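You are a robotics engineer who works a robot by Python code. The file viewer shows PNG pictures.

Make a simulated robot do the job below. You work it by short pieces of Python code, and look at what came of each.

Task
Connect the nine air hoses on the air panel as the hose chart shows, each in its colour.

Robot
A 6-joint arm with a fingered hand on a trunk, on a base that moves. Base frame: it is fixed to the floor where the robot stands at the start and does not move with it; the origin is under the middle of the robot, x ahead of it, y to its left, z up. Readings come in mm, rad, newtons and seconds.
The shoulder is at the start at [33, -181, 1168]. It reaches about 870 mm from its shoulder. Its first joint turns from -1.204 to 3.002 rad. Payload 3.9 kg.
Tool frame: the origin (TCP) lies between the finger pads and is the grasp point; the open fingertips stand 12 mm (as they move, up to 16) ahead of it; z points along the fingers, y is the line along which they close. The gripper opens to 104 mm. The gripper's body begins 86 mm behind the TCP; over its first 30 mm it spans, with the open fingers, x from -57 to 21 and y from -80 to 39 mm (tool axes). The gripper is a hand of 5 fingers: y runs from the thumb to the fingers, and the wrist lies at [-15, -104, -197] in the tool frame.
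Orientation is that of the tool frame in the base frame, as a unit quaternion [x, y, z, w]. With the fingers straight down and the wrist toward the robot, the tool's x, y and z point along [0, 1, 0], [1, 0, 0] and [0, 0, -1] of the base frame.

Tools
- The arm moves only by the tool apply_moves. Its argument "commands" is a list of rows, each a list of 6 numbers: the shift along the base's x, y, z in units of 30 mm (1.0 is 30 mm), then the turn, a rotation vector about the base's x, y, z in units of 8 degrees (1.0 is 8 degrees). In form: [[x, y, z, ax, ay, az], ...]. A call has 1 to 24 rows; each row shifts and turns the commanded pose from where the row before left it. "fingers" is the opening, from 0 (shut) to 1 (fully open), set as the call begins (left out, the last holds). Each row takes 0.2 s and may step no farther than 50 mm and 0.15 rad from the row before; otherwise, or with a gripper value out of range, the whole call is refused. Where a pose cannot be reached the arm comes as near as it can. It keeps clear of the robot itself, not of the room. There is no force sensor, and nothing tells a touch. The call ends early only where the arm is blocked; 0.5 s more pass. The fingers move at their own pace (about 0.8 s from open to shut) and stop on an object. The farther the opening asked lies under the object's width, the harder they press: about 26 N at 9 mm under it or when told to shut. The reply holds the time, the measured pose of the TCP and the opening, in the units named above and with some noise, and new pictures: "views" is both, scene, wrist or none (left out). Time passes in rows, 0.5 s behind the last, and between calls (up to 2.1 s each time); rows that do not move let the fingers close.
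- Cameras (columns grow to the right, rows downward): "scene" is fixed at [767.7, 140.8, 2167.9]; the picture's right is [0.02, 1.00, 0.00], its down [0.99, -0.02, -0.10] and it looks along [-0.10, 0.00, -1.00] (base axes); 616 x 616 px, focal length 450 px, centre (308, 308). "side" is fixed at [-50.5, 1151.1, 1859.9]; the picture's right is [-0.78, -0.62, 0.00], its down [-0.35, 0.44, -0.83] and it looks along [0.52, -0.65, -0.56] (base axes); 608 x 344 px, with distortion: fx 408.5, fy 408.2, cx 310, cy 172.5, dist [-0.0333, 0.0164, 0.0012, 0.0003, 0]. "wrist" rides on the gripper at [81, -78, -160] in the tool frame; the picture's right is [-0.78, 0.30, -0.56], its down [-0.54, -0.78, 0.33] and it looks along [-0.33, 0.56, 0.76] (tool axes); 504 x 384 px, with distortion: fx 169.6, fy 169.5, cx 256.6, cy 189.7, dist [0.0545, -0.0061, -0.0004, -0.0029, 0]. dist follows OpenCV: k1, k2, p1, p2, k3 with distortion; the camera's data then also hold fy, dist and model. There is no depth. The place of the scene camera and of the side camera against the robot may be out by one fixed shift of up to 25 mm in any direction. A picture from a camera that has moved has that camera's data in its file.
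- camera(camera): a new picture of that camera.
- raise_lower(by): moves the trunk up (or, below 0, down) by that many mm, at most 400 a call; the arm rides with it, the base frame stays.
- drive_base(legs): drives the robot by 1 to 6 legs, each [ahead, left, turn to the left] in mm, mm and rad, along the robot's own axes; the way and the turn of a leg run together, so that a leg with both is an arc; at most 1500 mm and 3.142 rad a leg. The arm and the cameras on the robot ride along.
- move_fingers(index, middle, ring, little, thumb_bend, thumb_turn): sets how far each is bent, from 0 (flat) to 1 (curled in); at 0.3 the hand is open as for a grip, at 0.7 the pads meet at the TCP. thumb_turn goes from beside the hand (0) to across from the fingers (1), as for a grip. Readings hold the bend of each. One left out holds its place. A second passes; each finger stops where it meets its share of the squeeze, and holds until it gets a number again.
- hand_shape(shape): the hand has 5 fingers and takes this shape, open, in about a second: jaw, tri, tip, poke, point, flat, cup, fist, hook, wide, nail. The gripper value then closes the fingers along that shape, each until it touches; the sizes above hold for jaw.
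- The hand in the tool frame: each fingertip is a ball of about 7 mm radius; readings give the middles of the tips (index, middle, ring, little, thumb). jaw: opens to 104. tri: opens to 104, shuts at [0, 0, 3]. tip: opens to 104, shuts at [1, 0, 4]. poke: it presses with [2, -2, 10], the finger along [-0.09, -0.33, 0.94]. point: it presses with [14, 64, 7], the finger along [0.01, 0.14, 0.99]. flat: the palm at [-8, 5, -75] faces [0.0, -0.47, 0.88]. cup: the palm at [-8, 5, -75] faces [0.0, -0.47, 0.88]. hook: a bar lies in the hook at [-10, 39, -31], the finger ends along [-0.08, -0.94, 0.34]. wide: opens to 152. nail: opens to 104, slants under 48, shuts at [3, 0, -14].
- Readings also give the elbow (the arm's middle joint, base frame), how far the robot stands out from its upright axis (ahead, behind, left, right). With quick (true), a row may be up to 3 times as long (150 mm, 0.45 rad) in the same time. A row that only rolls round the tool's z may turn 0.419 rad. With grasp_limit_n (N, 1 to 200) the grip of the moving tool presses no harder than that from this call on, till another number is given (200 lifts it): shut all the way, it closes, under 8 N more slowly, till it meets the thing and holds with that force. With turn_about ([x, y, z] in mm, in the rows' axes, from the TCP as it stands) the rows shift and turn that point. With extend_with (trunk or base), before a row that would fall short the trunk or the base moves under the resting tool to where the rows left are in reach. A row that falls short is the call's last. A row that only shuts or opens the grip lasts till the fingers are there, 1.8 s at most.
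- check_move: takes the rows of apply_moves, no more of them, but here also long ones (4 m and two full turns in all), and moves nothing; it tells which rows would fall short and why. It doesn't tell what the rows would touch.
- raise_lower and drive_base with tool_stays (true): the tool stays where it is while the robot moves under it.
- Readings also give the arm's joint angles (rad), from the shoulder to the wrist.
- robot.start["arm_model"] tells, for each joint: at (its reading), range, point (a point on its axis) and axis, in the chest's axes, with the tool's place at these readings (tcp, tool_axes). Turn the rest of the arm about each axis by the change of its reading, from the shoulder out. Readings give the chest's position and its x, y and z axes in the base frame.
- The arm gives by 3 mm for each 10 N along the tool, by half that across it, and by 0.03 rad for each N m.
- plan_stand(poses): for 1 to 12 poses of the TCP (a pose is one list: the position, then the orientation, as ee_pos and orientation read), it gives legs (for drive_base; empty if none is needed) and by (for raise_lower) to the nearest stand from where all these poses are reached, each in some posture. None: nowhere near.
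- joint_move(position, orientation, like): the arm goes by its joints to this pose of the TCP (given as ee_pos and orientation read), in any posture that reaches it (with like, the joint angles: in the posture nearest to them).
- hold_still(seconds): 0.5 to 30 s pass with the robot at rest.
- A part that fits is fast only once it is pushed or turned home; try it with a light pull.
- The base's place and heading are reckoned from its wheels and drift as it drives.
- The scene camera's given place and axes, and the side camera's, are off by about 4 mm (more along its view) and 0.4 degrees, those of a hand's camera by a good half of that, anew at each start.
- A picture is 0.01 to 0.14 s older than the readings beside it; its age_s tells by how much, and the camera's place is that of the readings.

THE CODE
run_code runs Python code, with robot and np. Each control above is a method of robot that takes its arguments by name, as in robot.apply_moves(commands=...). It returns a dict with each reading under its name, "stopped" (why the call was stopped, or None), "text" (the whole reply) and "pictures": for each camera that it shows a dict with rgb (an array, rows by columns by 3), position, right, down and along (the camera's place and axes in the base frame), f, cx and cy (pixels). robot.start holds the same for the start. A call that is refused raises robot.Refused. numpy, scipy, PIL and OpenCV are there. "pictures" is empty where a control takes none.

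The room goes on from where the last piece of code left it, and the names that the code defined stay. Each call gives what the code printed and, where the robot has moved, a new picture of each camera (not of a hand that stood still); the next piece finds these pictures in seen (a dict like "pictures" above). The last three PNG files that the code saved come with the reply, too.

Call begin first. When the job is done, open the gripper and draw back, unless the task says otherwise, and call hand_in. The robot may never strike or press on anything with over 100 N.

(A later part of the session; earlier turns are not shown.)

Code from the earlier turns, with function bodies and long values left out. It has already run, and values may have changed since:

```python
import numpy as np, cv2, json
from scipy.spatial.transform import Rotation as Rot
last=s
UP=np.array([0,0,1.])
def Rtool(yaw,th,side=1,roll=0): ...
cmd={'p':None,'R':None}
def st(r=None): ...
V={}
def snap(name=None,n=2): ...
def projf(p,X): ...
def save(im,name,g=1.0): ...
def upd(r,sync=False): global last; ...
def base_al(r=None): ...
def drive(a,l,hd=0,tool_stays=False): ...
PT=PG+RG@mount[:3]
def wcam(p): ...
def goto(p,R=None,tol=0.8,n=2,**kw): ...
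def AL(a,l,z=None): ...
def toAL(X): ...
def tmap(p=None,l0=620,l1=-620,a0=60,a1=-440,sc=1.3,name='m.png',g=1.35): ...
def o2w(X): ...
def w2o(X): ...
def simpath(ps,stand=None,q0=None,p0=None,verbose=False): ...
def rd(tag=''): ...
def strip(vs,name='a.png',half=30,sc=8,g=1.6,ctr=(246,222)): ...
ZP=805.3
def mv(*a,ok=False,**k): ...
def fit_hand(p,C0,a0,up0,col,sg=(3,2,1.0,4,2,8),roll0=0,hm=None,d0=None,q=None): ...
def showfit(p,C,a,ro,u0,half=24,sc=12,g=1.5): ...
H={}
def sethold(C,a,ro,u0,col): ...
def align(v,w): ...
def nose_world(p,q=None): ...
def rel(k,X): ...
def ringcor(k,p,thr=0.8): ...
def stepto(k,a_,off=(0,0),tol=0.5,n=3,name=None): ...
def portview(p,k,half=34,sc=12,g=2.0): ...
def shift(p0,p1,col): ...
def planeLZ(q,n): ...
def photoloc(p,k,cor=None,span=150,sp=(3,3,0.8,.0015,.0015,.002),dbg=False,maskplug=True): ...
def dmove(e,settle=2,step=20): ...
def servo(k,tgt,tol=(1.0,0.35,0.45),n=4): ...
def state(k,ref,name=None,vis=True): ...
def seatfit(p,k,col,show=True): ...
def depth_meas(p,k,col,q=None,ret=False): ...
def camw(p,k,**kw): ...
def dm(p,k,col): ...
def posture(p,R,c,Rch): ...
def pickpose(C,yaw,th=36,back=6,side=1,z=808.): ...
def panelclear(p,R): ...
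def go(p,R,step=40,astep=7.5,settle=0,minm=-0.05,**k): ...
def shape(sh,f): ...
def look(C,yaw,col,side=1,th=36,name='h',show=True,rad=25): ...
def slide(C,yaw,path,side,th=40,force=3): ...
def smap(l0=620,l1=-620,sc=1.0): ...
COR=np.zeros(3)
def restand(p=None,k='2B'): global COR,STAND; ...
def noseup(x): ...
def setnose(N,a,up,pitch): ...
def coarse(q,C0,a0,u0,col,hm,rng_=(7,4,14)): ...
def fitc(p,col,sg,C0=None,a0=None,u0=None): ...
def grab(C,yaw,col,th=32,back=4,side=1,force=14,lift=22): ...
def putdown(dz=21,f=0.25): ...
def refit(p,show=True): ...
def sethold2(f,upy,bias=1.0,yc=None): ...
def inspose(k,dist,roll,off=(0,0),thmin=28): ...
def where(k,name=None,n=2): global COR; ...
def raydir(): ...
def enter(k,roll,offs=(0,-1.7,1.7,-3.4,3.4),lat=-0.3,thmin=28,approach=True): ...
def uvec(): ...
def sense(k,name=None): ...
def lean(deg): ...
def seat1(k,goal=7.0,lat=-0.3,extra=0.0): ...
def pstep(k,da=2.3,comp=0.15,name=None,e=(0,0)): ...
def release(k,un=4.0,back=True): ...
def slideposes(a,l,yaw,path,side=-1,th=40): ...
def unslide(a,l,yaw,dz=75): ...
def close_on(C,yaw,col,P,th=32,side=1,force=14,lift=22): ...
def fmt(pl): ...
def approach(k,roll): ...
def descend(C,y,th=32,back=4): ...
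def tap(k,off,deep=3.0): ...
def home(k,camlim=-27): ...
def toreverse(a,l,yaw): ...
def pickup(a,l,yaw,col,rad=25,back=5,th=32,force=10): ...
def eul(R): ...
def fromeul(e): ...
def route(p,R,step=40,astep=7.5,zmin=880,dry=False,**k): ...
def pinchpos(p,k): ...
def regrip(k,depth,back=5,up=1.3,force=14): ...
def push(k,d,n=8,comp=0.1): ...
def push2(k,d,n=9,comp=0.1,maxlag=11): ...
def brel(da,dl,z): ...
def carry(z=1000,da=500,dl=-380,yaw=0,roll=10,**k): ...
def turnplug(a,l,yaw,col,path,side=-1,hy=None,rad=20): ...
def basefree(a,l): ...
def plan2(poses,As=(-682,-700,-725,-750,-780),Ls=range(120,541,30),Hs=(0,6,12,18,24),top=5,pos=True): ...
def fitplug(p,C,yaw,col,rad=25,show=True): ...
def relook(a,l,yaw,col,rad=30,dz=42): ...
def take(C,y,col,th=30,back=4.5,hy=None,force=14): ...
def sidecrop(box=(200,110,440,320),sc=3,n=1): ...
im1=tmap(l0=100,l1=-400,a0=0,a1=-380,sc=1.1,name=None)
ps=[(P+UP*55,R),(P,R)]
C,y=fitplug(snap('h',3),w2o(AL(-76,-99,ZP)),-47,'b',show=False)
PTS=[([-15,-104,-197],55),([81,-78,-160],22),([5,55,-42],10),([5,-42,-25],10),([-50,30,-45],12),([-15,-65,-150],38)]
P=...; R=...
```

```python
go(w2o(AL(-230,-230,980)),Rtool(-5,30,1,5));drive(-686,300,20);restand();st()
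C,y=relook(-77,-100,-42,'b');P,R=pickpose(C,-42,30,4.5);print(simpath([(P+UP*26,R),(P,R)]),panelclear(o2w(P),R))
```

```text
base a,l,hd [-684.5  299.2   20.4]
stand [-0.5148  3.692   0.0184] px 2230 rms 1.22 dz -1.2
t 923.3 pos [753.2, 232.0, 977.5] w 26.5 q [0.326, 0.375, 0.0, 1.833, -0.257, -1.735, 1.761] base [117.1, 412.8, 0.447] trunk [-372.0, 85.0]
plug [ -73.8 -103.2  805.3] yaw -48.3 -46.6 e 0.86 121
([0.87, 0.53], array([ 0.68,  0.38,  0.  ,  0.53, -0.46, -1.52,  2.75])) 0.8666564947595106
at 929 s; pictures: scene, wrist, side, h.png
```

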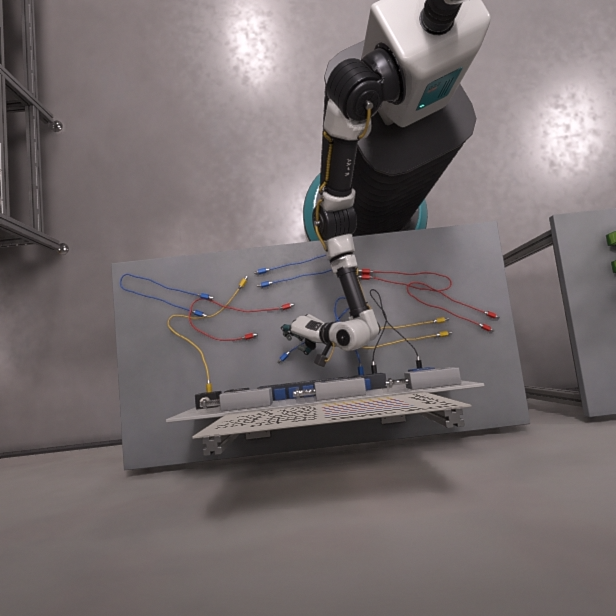

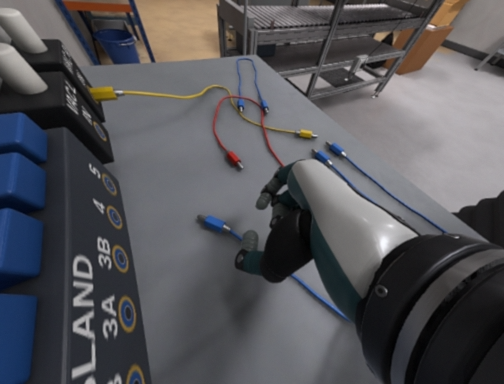

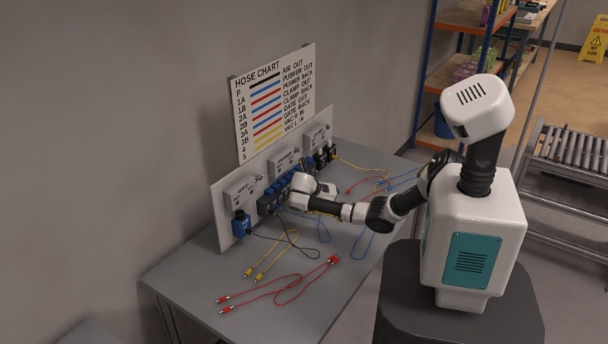

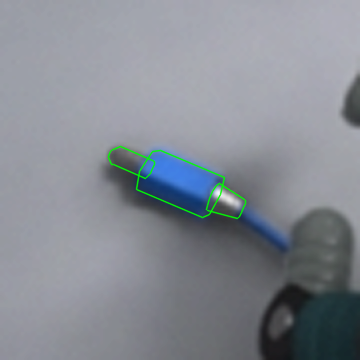

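```python
_drive=drive
def drive(a,l,hd=0,tool_stays=False,minc=60):
    if not basefree(a,l): raise RuntimeError('base not free')
    if not tool_stays:
        a0,l0,h0=base_al();Rz=Rot.from_euler('z',hd-h0,degrees=True).as_matrix();t=o2w(cmd['p']);t2=AL(a,l,0)+Rz@(t-AL(a0,l0,0));c=panelclear(t2,Rz@cmd['R'])
        if min(c,-toAL(t2)[0]-30)<minc: raise RuntimeError('hand would come near the panel %s %s'%(round(c),toAL(t2).round()))
    return _drive(a,l,hd,tool_stays)
restand(V['h']);C,y=fitplug(V['h'],C,y,'b',show=False);take(C,y,'b',hy=-42)
```

```text
Traceback (most recent call last):
  File "code157", line 8, in <module>
    restand(V['h']);C,y=fitplug(V['h'],C,y,'b',show=False);take(C,y,'b',hy=-42)
    ~~~~~~~^^^^^^^^
  File "code78", line 6, in restand
    r=photoloc(p,k,span=500,sp=(8,8,1,.002,.002,.015),maskplug=False)
  File "code65", line 26, in photoloc
    if kk!=k: capsule(occ,q,PORT[kk]-aP*5,PORT[kk]-aP*60,8.5,2)
              ~~~~~~~^^^^^^^^^^^^^^^^^^^^^^^^^^^^^^^^^^^^^^^^^^
  File "code55", line 5, in capsule
    cv2.circle(m,tuple(int(round(v*16)) for v in uv),int(rp*16),1,-1,8,4)
    ~~~~~~~~~~^^^^^^^^^^^^^^^^^^^^^^^^^^^^^^^^^^^^^^^^^^^^^^^^^^^^^^^^^^^
cv2.error: OpenCV(4.12.0) /io/opencv/modules/imgproc/src/drawing.cpp:1912: error: (-215:Assertion failed) radius >= 0 && thickness <= MAX_THICKNESS && 0 <= shift && shift <= XY_SHIFT in function 'circle'
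at 929 s; pictures: none, as the robot has not moved
```

```python
def capsule(m,q,A,B,r,pad):
    for s in np.linspace(0,1,14):
        X=A+(B-A)*s;d=X-q['position'];z=d@q['along']
        if z<8 or z<0.35*np.linalg.norm(d): continue
        uv=projf(q,X[None])[0];rp=q['f']*r/z*np.sqrt(np.linalg.norm(d)/z)+pad
        if np.abs(uv).max()<3000: cv2.circle(m,tuple(int(round(v*16)) for v in uv),int(min(rp,400)*16),1,-1,8,4)
restand(V['h']);C,y=fitplug(V['h'],C,y,'b',show=False);take(C,y,'b',hy=-42)
```

```text
stand [-2.5476  6.296   0.0137] px 14915 rms 1.07 dz 0.1
plug [ -75.9 -100.1  805.3] yaw -48.3 -46.6 e 0.86 121
at 9 mm: moved [-0.1  0.9  0. ] yaw 0.8
touch z 809.6 back 5.1 lateral -0.0 yaw -3.9
widths 10.3 9.3 7.8
  open [-0.43  1.09  2.47 -1.05 -2.34 -1.4 ] 111 held [ 0.77  0.98 -2.75 -1.65  9.72  1.42] 125 nose up 1.4 1.6
  hold: nose [27.56  2.3   4.82] up 0.2 pitch 12.1 yaw -0.6 lever 30.2
at 938 s; pictures: scene, wrist, side, a.png
```

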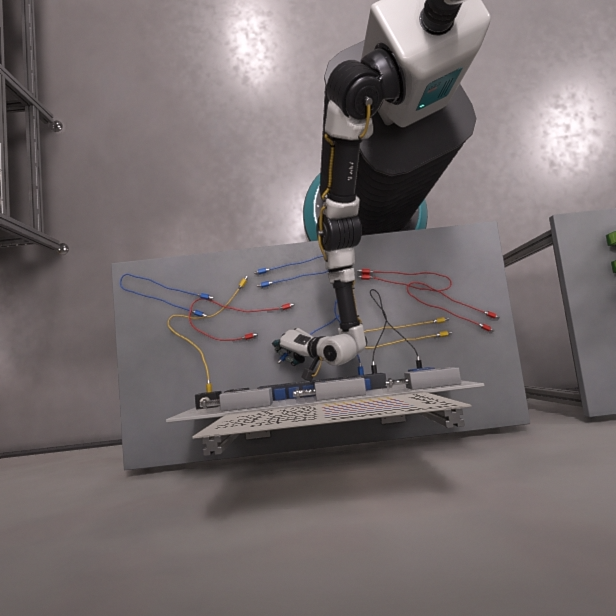

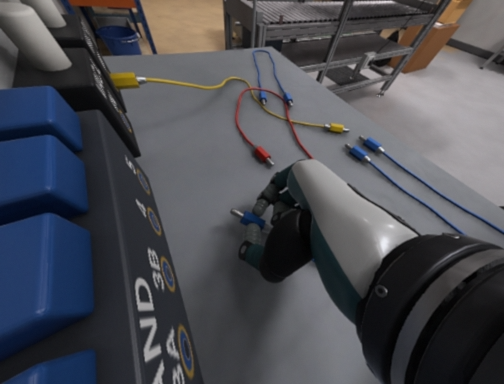

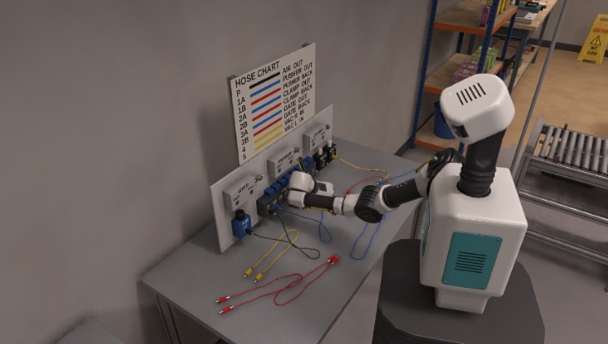

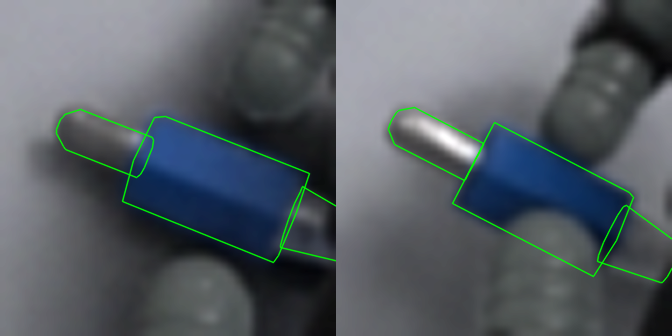

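```python
dmove((-50,0,8),settle=0,step=20);route(w2o(AL(-160,20,960)),Rtool(5,32,1,10),step=25,astep=6)
drive(-720,410,3);restand();st()
def approach(k,roll,thmin=28,off=(0,50)):
    route(*inspose(k,110,roll,off=off,thmin=thmin),step=25,astep=6);go(*inspose(k,60,roll,thmin=thmin),step=25,astep=6,settle=2)
    f,upy=refit(snap('j0',3));sethold2(f,upy)
print(simpath([inspose('PO',110,10),inspose('PO',60,10),inspose('PO',-10,10)])[0])
approach('PO',10,off=(0,0));rd()
```

```text
base a,l,hd [-719.8  412.9    2.9]
stand [-2.6939  4.0061  0.014 ] px 9294 rms 0.73 dz 0.6
t 944.4 pos [525.2, 132.6, 960.9] w 7.2 q [-0.007, 0.588, 0.0, 2.143, -0.075, -1.888, 2.217] base [71.5, 522.8, 0.142] trunk [-372.0, 85.0]
[0.41, 1.23, 1.71]
  refit [ 1.39  0.2  -5.08 -0.4  17.48 -3.42] 210 px [230.9  209.08] up(fit) 2.7 up(plane) 9.1
  centre up -1.5
  hold: nose [29.53  0.08 -1.2 ] up 6.4 pitch 17.8 yaw -0.3 lever 29.5
 t 948.7 w 7.7 pos [737.2, 246.2, 1004.7] [2.6, 9.9, -13.5] [3.3, -14.2, -14.9]
at 949 s; pictures: scene, wrist, side, a.png
```

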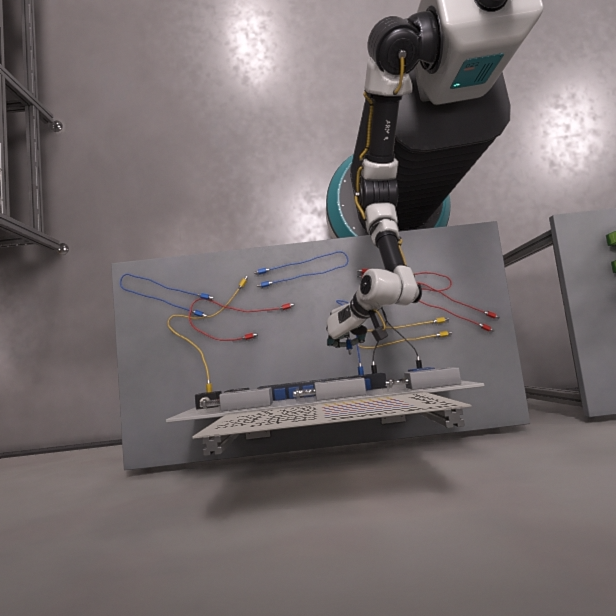

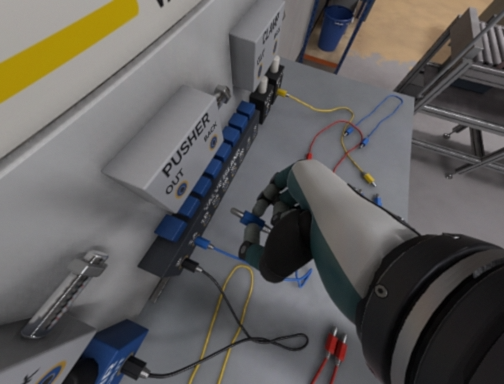

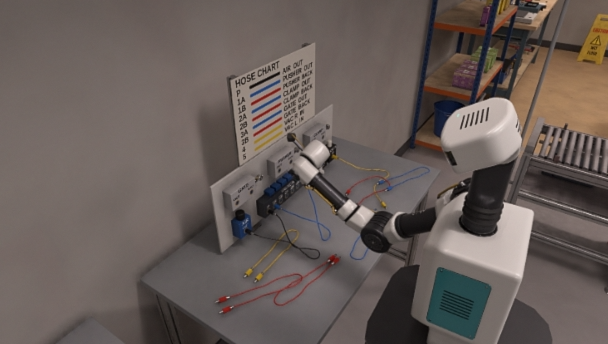

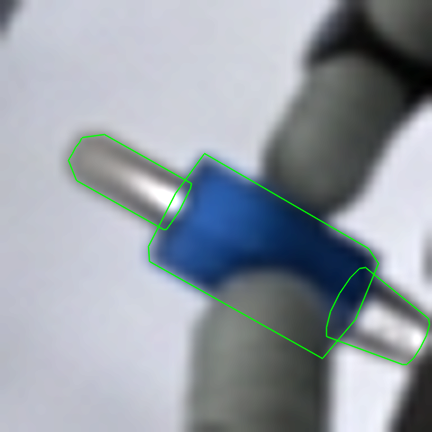

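```python
k='PO';ok=enter(k,10,(0,1.7,-1.7,3.4,-3.4),thmin=25);print(ok,H['mis'])
snap('n0');strip(['j0','n0'],ctr=(245,212),half=30,sc=7,g=1.4,name='b.png');rd()
```

```text
tap [-0.3  0. ] from [-3.13 -0.61  0.22] to [ 2.08 -1.16 -0.29] shift [0.4 0.4] 0.99 depth 1.5
True 12.774994299344526
 t 954.4 w 7.4 pos [797.9, 247.3, 999.8] [4.2, 9.3, -11.9] [3.3, -14.2, -14.9]
at 955 s; pictures: scene, wrist, side, b.png
```

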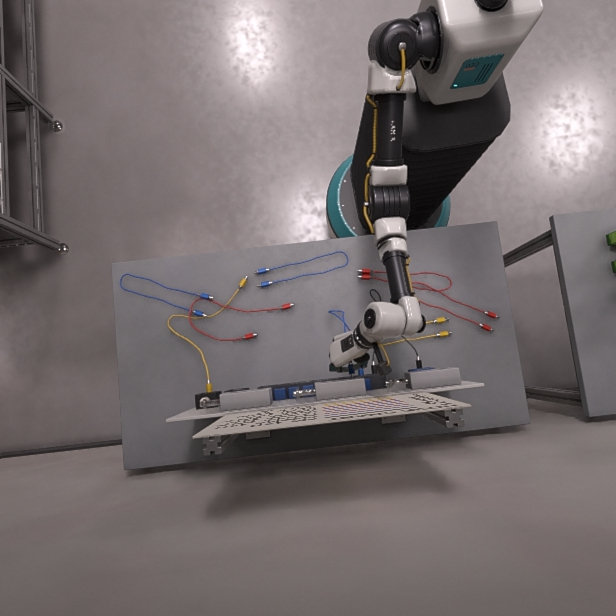

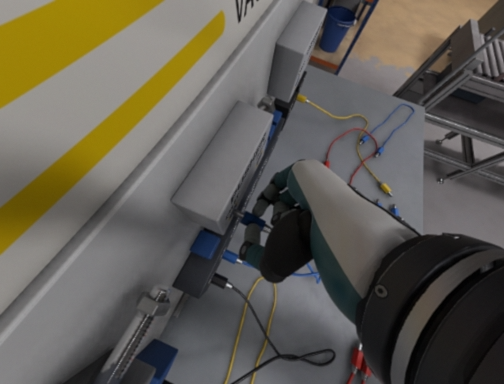

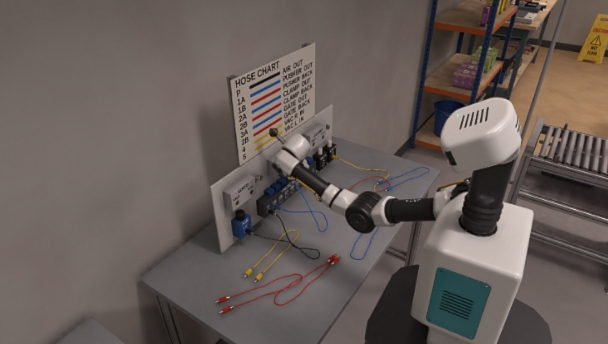

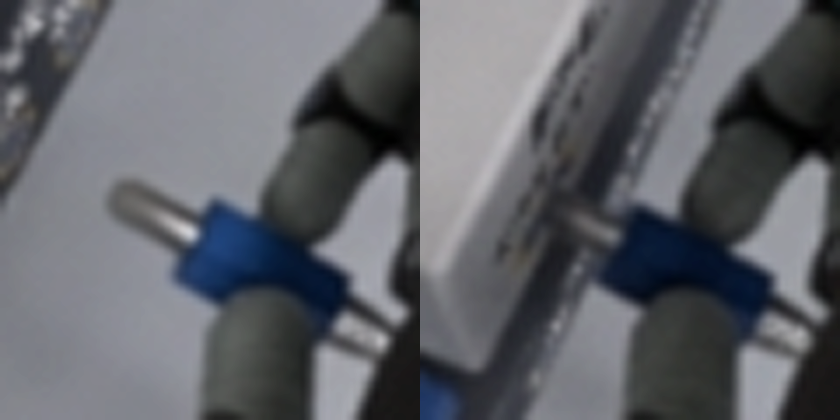

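```python
def probe(k,name,tag=''):
    p=snap(name);x=pinchpos(p,k);d=dm(p,k,H['col']);sh,sc=shift(H['ref'],p,H['col']);r=where(k)[0];dep=r[0]-1.05*(sh@[0.94,0.34]);cam=toAL(o2w(wcam(p)['position'])+COR)[0]
    print(' ',tag,'cmd',round(H['ca'],1),'dm',d,'dep',round(dep,1),'nose',r.round(1),'pinch',x.round(1),'shift',sh,'w',last['width'],'cam',round(cam))
    if last['width']<4: raise RuntimeError('grip lost')
    return d,dep,x,sh
u=uvec();probe(k,'s0')
for i in range(4):
    dmove((1.2,*(u*1.6+np.array([0.25,0]))),settle=1);H['ca']+=1.2;probe(k,'s%d'%(i+1))
strip(['s0','s2','s4'],ctr=(248,214),half=30,sc=6,g=1.5)
```

```text
cmd 3.0 dm 2.62 dep 1.7 nose [ 2.3 -0.9 -0.3] pinch [-28.1  -2.7  -0. ] shift [0.4 0.6] w 7.4 cam -24
   cmd 4.2 dm 2.8 dep 2.1 nose [ 2.7 -1.1  1. ] pinch [-27.7  -2.9   1.3] shift [0.4 0.6] w 7.3 cam -23
   cmd 5.4 dm 3.17 dep 2.5 nose [ 3.2 -0.8  0.9] pinch [-27.2  -2.5   1.3] shift [0.6 0.4] w 7.3 cam -21
   cmd 6.6 dm 3.87 dep 3.2 nose [ 4.2 -0.7  2.6] pinch [-26.4  -2.4   3. ] shift [0.8 0.4] w 7.2 cam -20
   cmd 7.8 dm 6.05 dep 5.4 nose [ 6.8 -0.7  3.4] pinch [-23.8  -2.5   3.9] shift [1.2 0.6] w 7.2 cam -17
at 958 s; pictures: scene, wrist, side, a.png
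```

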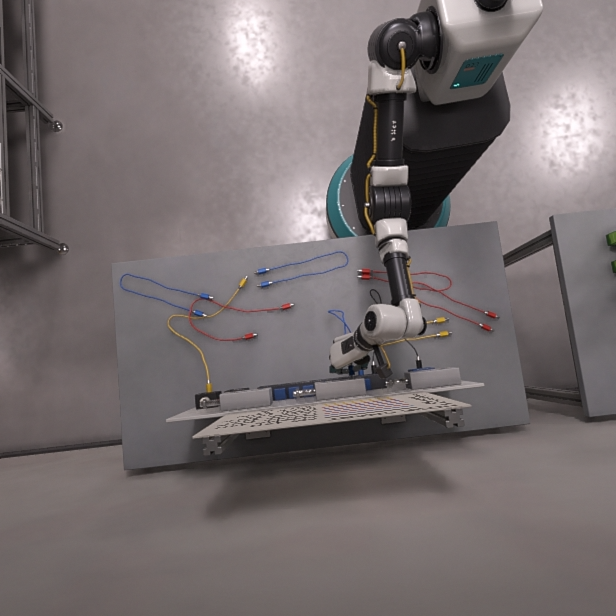

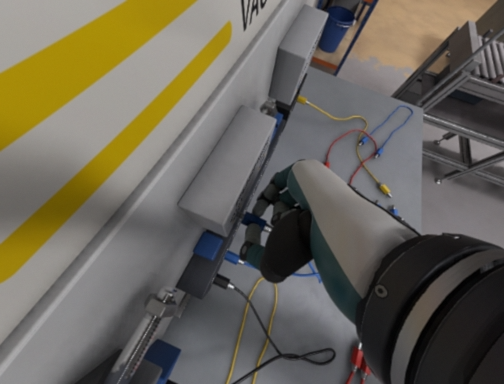

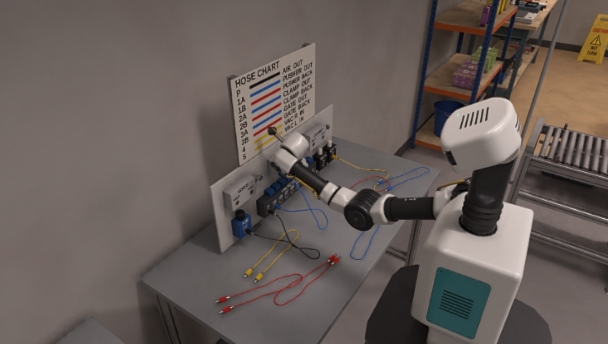

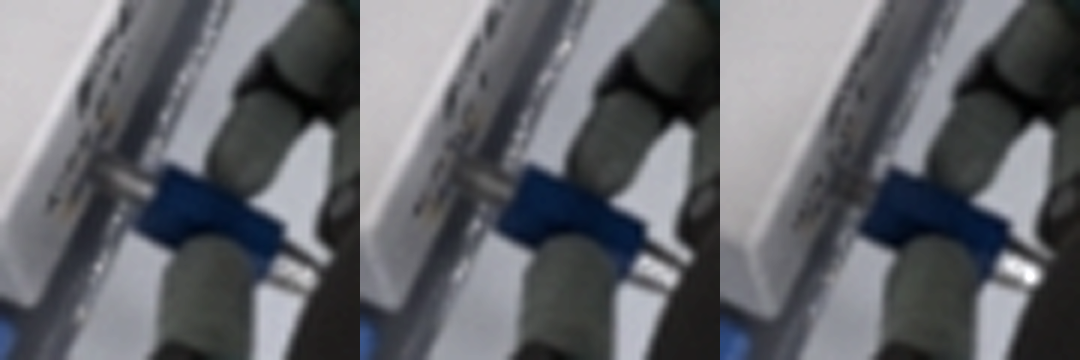

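```python
dmove((2.6,0.3,0.3),settle=1);H['ca']+=2.6;d,dep,x,sh=probe(k,'s5')
if d>6.6:
    dmove((-1.5,0,0),settle=1);mv(fingers=0.2,settle=3,quiet=True);p=snap('n0');print('open',pinchpos(p,k).round(1))
    d=regrip(k,7.5,back=19.5,up=0.5,force=6);strip(['n0','d1','d2'],ctr=(245,215),half=36,sc=5,g=1.5)
```

```text
cmd 10.4 dm 6.98 dep 6.6 nose [ 7.7 -0.5  4.4] pinch [-22.9  -2.2   4.9] shift [1.  0.4] w 7.3 cam -17
open [-21.9  -1.6   5.7]
regrip [-38.4   1.1   0.3] [-38.4  -0.7   1.6] w 7.8 dm 6.51
at 967 s; pictures: scene, wrist, side, a.png
```

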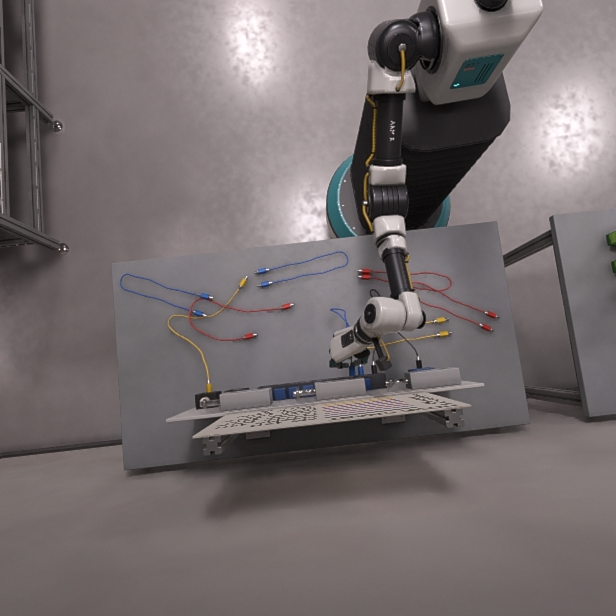

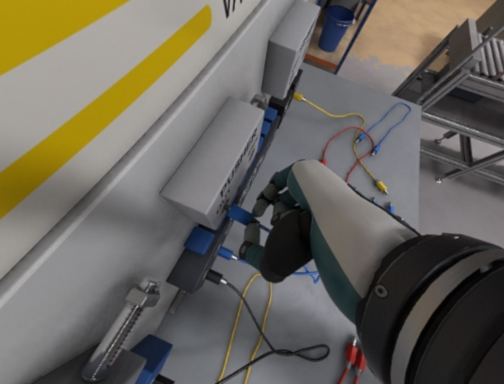

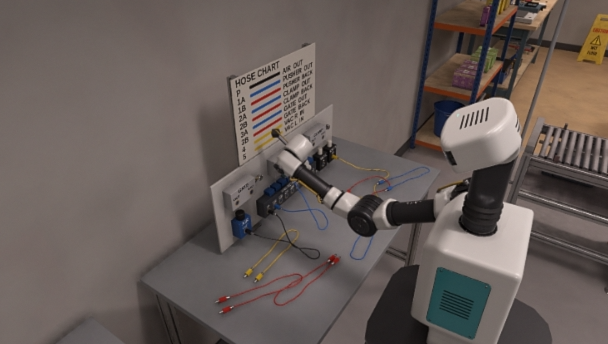

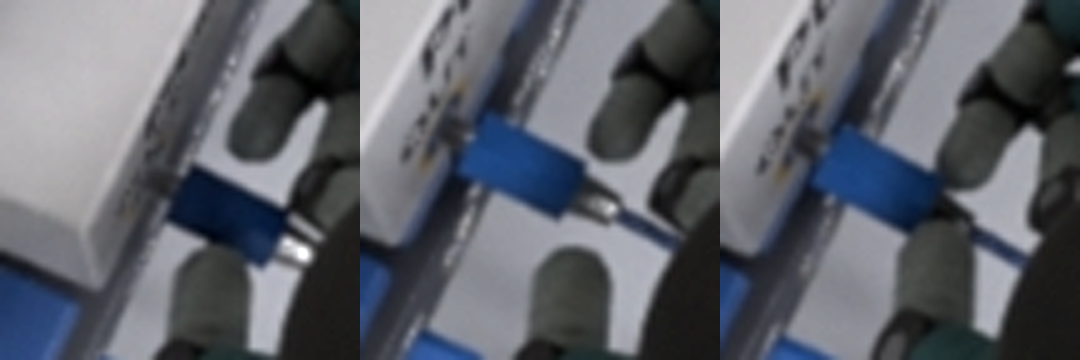

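```python
mv(fingers=0.17,settle=2,quiet=True);d=regrip(k,6.5,back=20.8,up=0.0,force=6);ok=push2(k,d,n=11,maxlag=13.5);print(ok)
```

```text
regrip [-39.9  -0.4  -0.5] [-40.1  -0.7  -0.4] w 6.6 dm 6.45
  cmd 8.9 dm 6.47 pinch [-39.7  -1.7  -0.2] w 6.1 [3.5, 9.0, -15.3] [1.0, -11.5, -16.2]
  cmd 11.4 dm 6.52 pinch [-39.4  -1.3   1. ] w 5.5 [3.9, 8.8, -13.5] [2.1, -11.4, -16.3]
  cmd 13.9 dm 7.21 pinch [-38.4  -1.9   0.8] w 5.9 [4.4, 9.4, -14.3] [2.1, -11.4, -16.3]
  cmd 16.4 dm 9.43 pinch [-36.2  -2.3   1.1] w 6.1 [4.4, 9.4, -14.3] [2.1, -11.4, -16.3]
  cmd 18.9 dm 13.08 pinch [-32.6  -2.2   1.2] w 5.4 [4.0, 9.6, -13.5] [2.1, -11.4, -16.3]
  cmd 20.6 dm 13.16 pinch [-32.3  -2.3   1.2] w 6.0 [4.0, 9.6, -13.5] [1.0, -11.1, -15.8]
True
at 977 s; pictures: scene, wrist, side, a.png
```

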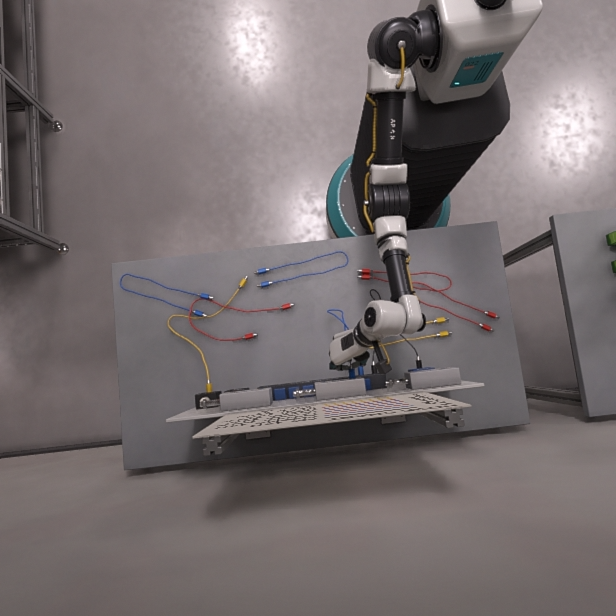

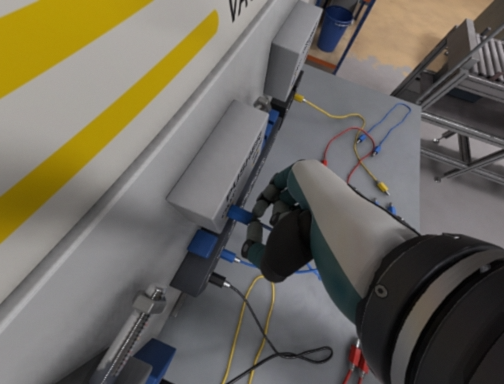

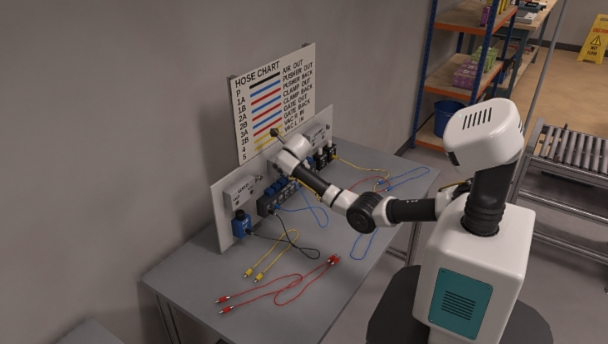

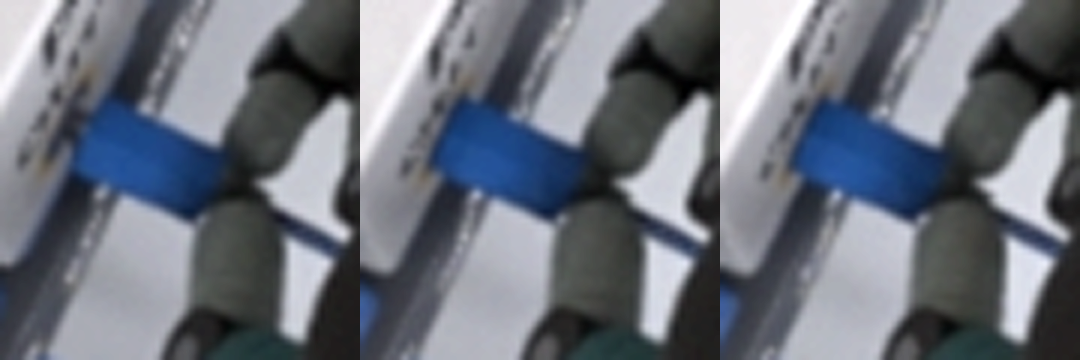

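```python
dmove((2,0.2,0.2),settle=1);print(dm(snap('s0'),k,'b'))
release('PO',un=8);dmove((-30,0,30),settle=1,step=30);strip(['r1','r2'],ctr=(215,215),sc=5,half=40,g=1.4);save(sidecrop((200,110,420,300),4),'s.png',1.4)
```

```text
13.35
open dm 13.43
dm 13.49
dm 13.18
at 982 s; pictures: scene, wrist, side, a.png, s.png
```

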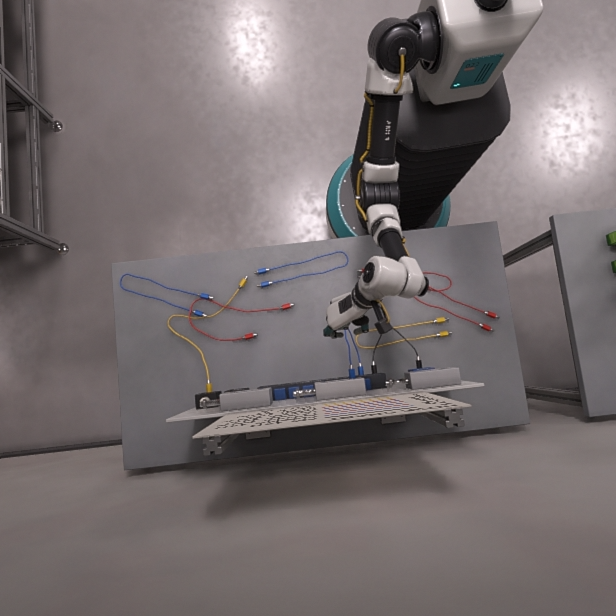

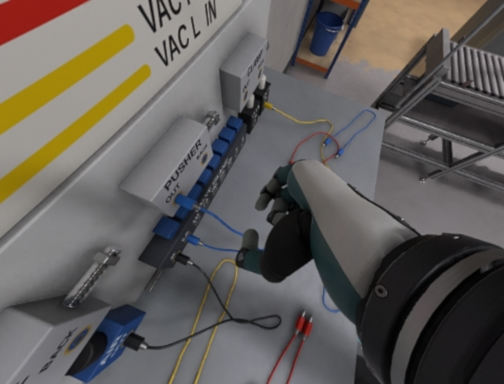

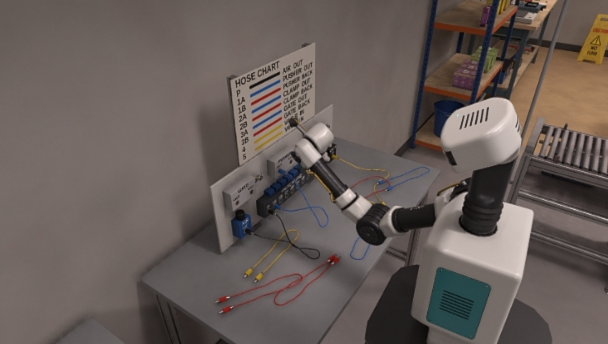

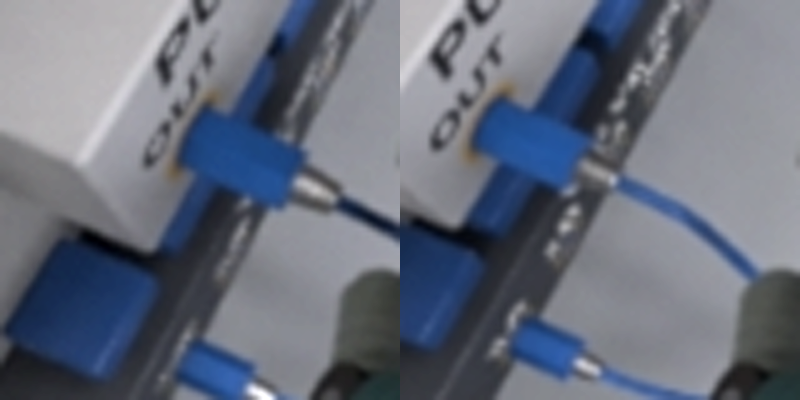

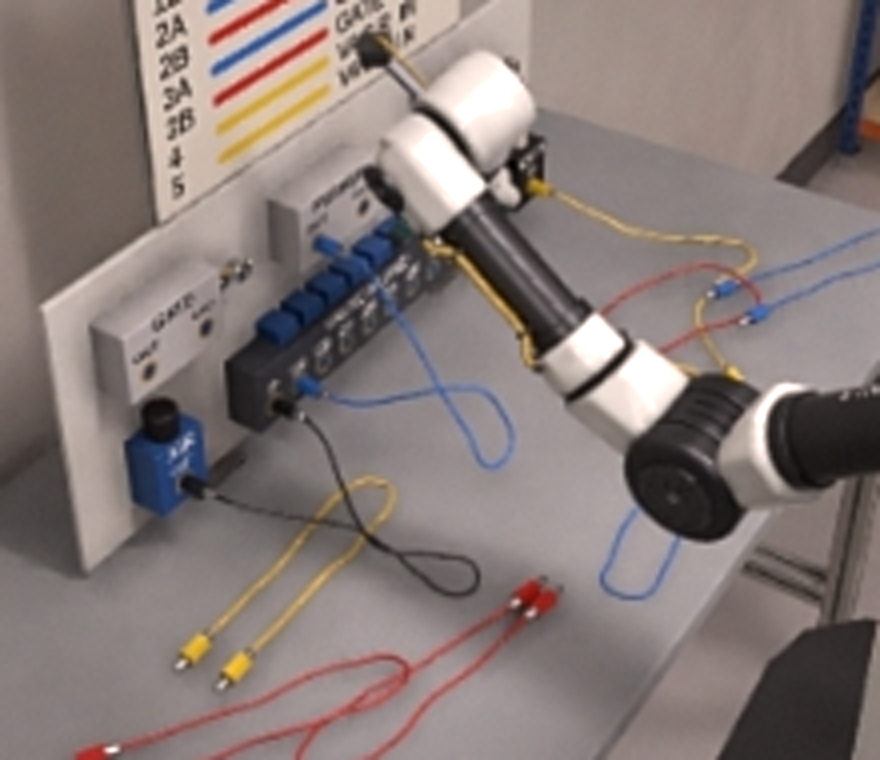

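```python
for roll in (35,50,65):
    ps=[(o2w(a_),b_) for a_,b_ in [inspose('1B',70,roll,off=(-70,10)),inspose('1B',60,roll),inspose('1B',-7,roll)]]
    P,R=ps[2];print(roll,'cam',toAL(P+R@PT).round(),'wrist',toAL(P+R@np.array([-15,-104,-197])).round(),'idx',toAL(P+R@np.array([5,55,-42])).round())
    for x in plan2(ps,As=(-690,-730,-770),Ls=range(120,481,40),Hs=(-20,-10,0,10),top=3): print('  ',x)
for x in plan2([pickpose(AL(-150,-197),88,30,5)],As=(-690,-730),Ls=range(0,361,40),Hs=(-20,-10,0,10),top=3): print('pick',x)
```

```text
35 cam [ -28.   45. 1048.] wrist [-133.   69. 1052.] idx [-31.  16. 860.]
   (1.16, 1.6, -690, 400, 0, array([ 0.51,  0.38,  1.32,  0.31, -1.39,  1.72]))
   (1.16, 1.34, -690, 440, 0, array([ 0.55,  0.45,  1.22,  0.39, -1.34,  1.67]))
   (1.15, 1.77, -690, 360, 0, array([ 0.49,  0.29,  1.39,  0.22, -1.43,  1.76]))
50 cam [ -29.    1. 1034.] wrist [-133.   23. 1043.] idx [-31.  22. 845.]
   (1.16, 1.4, -690, 400, 0, array([ 0.54,  0.47,  1.24,  0.65, -1.38,  1.73]))
   (1.15, 1.69, -690, 360, 0, array([ 0.5 ,  0.4 ,  1.34,  0.58, -1.42,  1.8 ]))
   (1.14, 1.58, -690, 400, 10, array([ 0.25,  0.78,  1.43,  0.9 , -1.25,  1.94]))
65 cam [ -30.  -38. 1008.] wrist [-134.  -19. 1023.] idx [-31.  31. 831.]
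   (1.15, 1.33, -690, 360, 0, array([ 0.53,  0.49,  1.23,  0.91, -1.38,  1.78]))
   (1.14, 1.39, -690, 400, 10, array([ 0.29,  0.83,  1.28,  1.25, -1.21,  1.83]))
   (1.14, 1.24, -690, 440, 10, array([ 0.37,  0.86,  1.11,  1.3 , -1.23,  1.69]))
pick (1.07, 1.7, -690, 240, 0, array([ 0.48,  0.62,  0.95,  1.22, -0.99, -0.27]))
pick (1.07, 1.24, -690, 280, 10, array([ 0.3 ,  0.88,  0.87,  1.58, -0.91, -0.37]))
pick (1.05, 1.27, -690, 240, 10, array([ 0.15,  0.87,  1.12,  1.5 , -0.81, -0.16]))
at 982 s; pictures: none, as the robot has not moved
```

```python
dmove((-50,-60,0),settle=0,step=35);drive(-695,235,0);restand()
C,y=relook(-150,-197,88,'r');take(C,y,'r')
```

```text
base a,l,hd [-697.   241.5    0.1]
stand [-2.3082  2.689   0.0099] px 6423 rms 0.8 dz 0.1
plug [-150.6 -198.7  805.3] yaw 101.3 101.8 e 1.12 107
SHORT: row 1 (row 1: the arm is stretched; short by 5.0 mm and 0.0 rad)
Traceback (most recent call last):
  File "code166", line 2, in <module>
    C,y=relook(-150,-197,88,'r');take(C,y,'r')
                                 ~~~~^^^^^^^^^
  File "code144", line 2, in take
    P,R=pickpose(C,y if hy is None else hy,th,back);go(P+UP*26,R);goto(P+UP*9,R,n=2);p=snap('d1')
                                                                  ~~~~^^^^^^^^^^^^^^
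  File "code35", line 6, in goto
    r=mv(p,R,settle=1,quiet=True,**kw)
  File "code52", line 5, in mv
    if bad(r) and not ok: raise RuntimeError('move fell short or was stopped')
                          ^^^^^^^^^^^^^^^^^^^^^^^^^^^^^^^^^^^^^^^^^^^^^^^^^^^^
RuntimeError: move fell short or was stopped
at 995 s; pictures: scene, wrist, side, h.png
```

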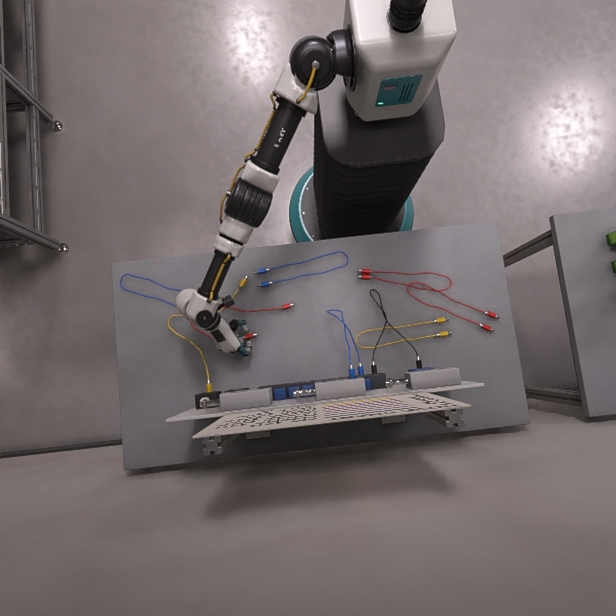

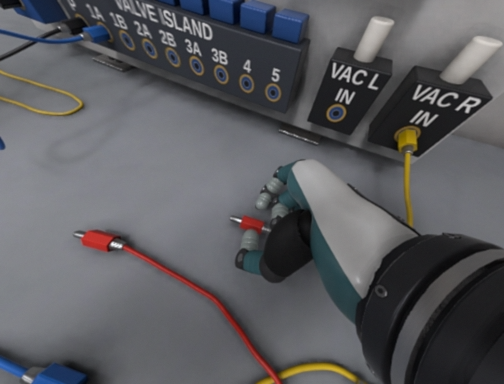

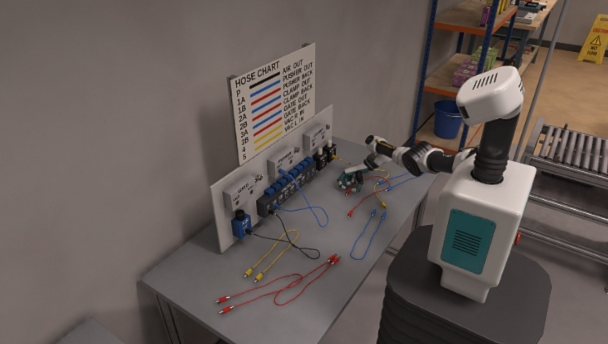

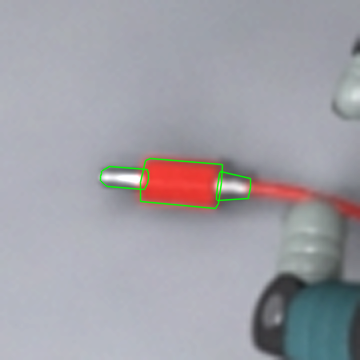

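```python
_take=take
def take(C,y,col,th=30,back=4.5,hy=None,force=14):
    P,R=pickpose(C,y if hy is None else hy,th,back);m=min(simpath([(P+UP*26,R),(P-UP*3,R)])[0])
    if m<0.05: raise RuntimeError('pick margin %s'%m)
    return _take(C,y,col,th,back,hy,force)
mv(cmd['p']+UP*60,quiet=True);drive(-692,165,0,tool_stays=True);restand()
C,y=relook(-150.6,-198.7,102,'r');take(C,y,'r')
```

```text
base a,l,hd [-690.   162.5    0.2]
stand [-0.9284  3.7566  0.0135] px 13994 rms 1.01 dz 0.7
plug [-148.5 -198.5  805.3] yaw 102.5 102.6 e 1.05 88
at 9 mm: moved [-0.   1.5  0. ] yaw -0.0
touch z 808.6 back 3.1 lateral 1.4 yaw -0.3
widths 10.2 10.2 8.3
  open [ 0.24 -1.16 -2.66  0.03 -0.18 -5.1 ] 104 held [-0.6   1.92  1.46 -8.05 -0.37 -1.08] 131 nose up -2.7 1.3
  hold: nose [26.45 -1.11 -1.15] up 4.0 pitch -0.2 yaw -8.0 lever 27.3
at 1013 s; pictures: scene, wrist, side, h.png, a.png
```

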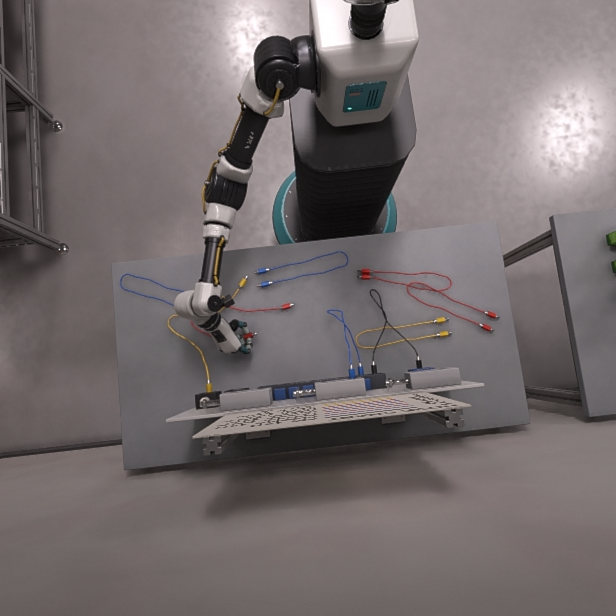

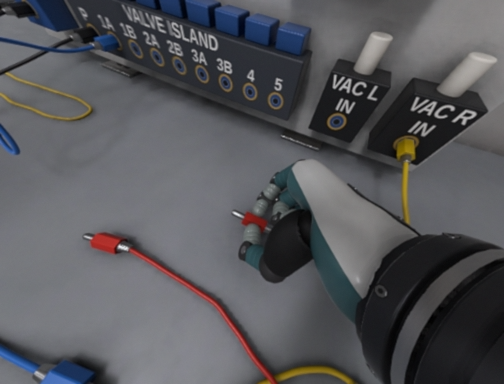

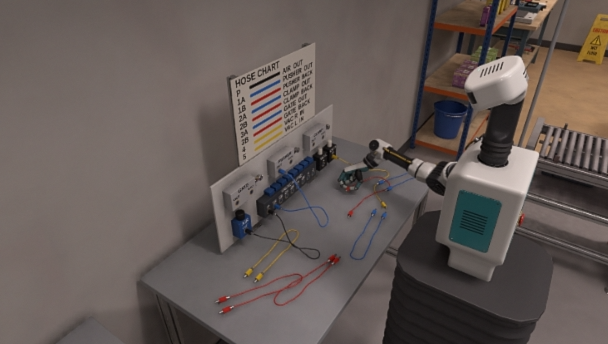

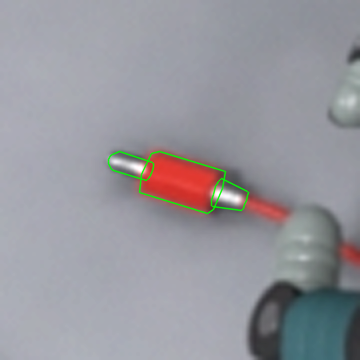

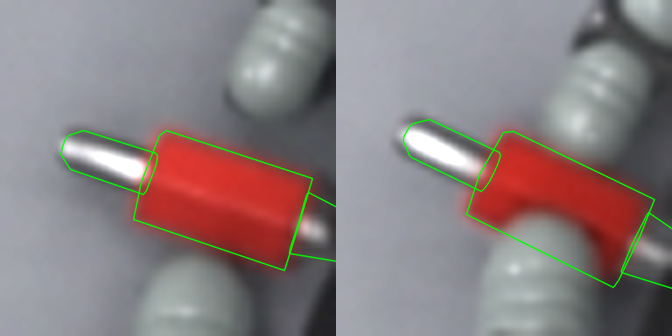

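```python
go(cmd['p']+UP*70,cmd['R'],step=20);route(w2o(AL(-135,-215,930)),Rtool(10,32,1,40),step=25,astep=6)
drive(-692,370,0);restand();st();k='1B'
ps=[inspose(k,75,60,off=(-90,15)),inspose(k,55,60,off=(-45,0)),inspose(k,45,60)];print(simpath(ps+[inspose(k,-7,60)])[0])
route(*ps[0],step=25,astep=6);go(*ps[1],step=20,settle=2);f,upy=refit(snap('j0',3));sethold2(f,upy);go(*inspose(k,40,60),step=15,settle=2);rd()
save(sidecrop((220,130,400,280),5),'s.png',1.4)
```

```text
base a,l,hd [-694.7  371.    -0.2]
stand [-0.7265  3.4752  0.0131] px 14329 rms 1.1 dz -0.3
t 1022.4 pos [689.4, 157.9, 929.6] w 8.3 q [0.408, 0.504, 0.0, 1.644, 0.51, -1.581, 1.874] base [100.3, 483.3, 0.088] trunk [-371.0, 86.0]
[2.24, 2.3, 2.37, 1.21]
  refit [ 1.4  -0.95 -5.24 -2.72 14.73 -1.13] 154 px [231.82 210.75] up(fit) 1.4 up(plane) 5.2
  centre up -1.5
  hold: nose [27.54 -0.54 -0.22] up 3.8 pitch 11.7 yaw -4.1 lever 28.5
 t 1026.9 w 7.6 pos [755.7, 255.2, 864.4] [3.1, 9.6, -12.9] [3.5, -13.8, -15.0]
at 1027 s; pictures: scene, wrist, side, a.png, s.png
```

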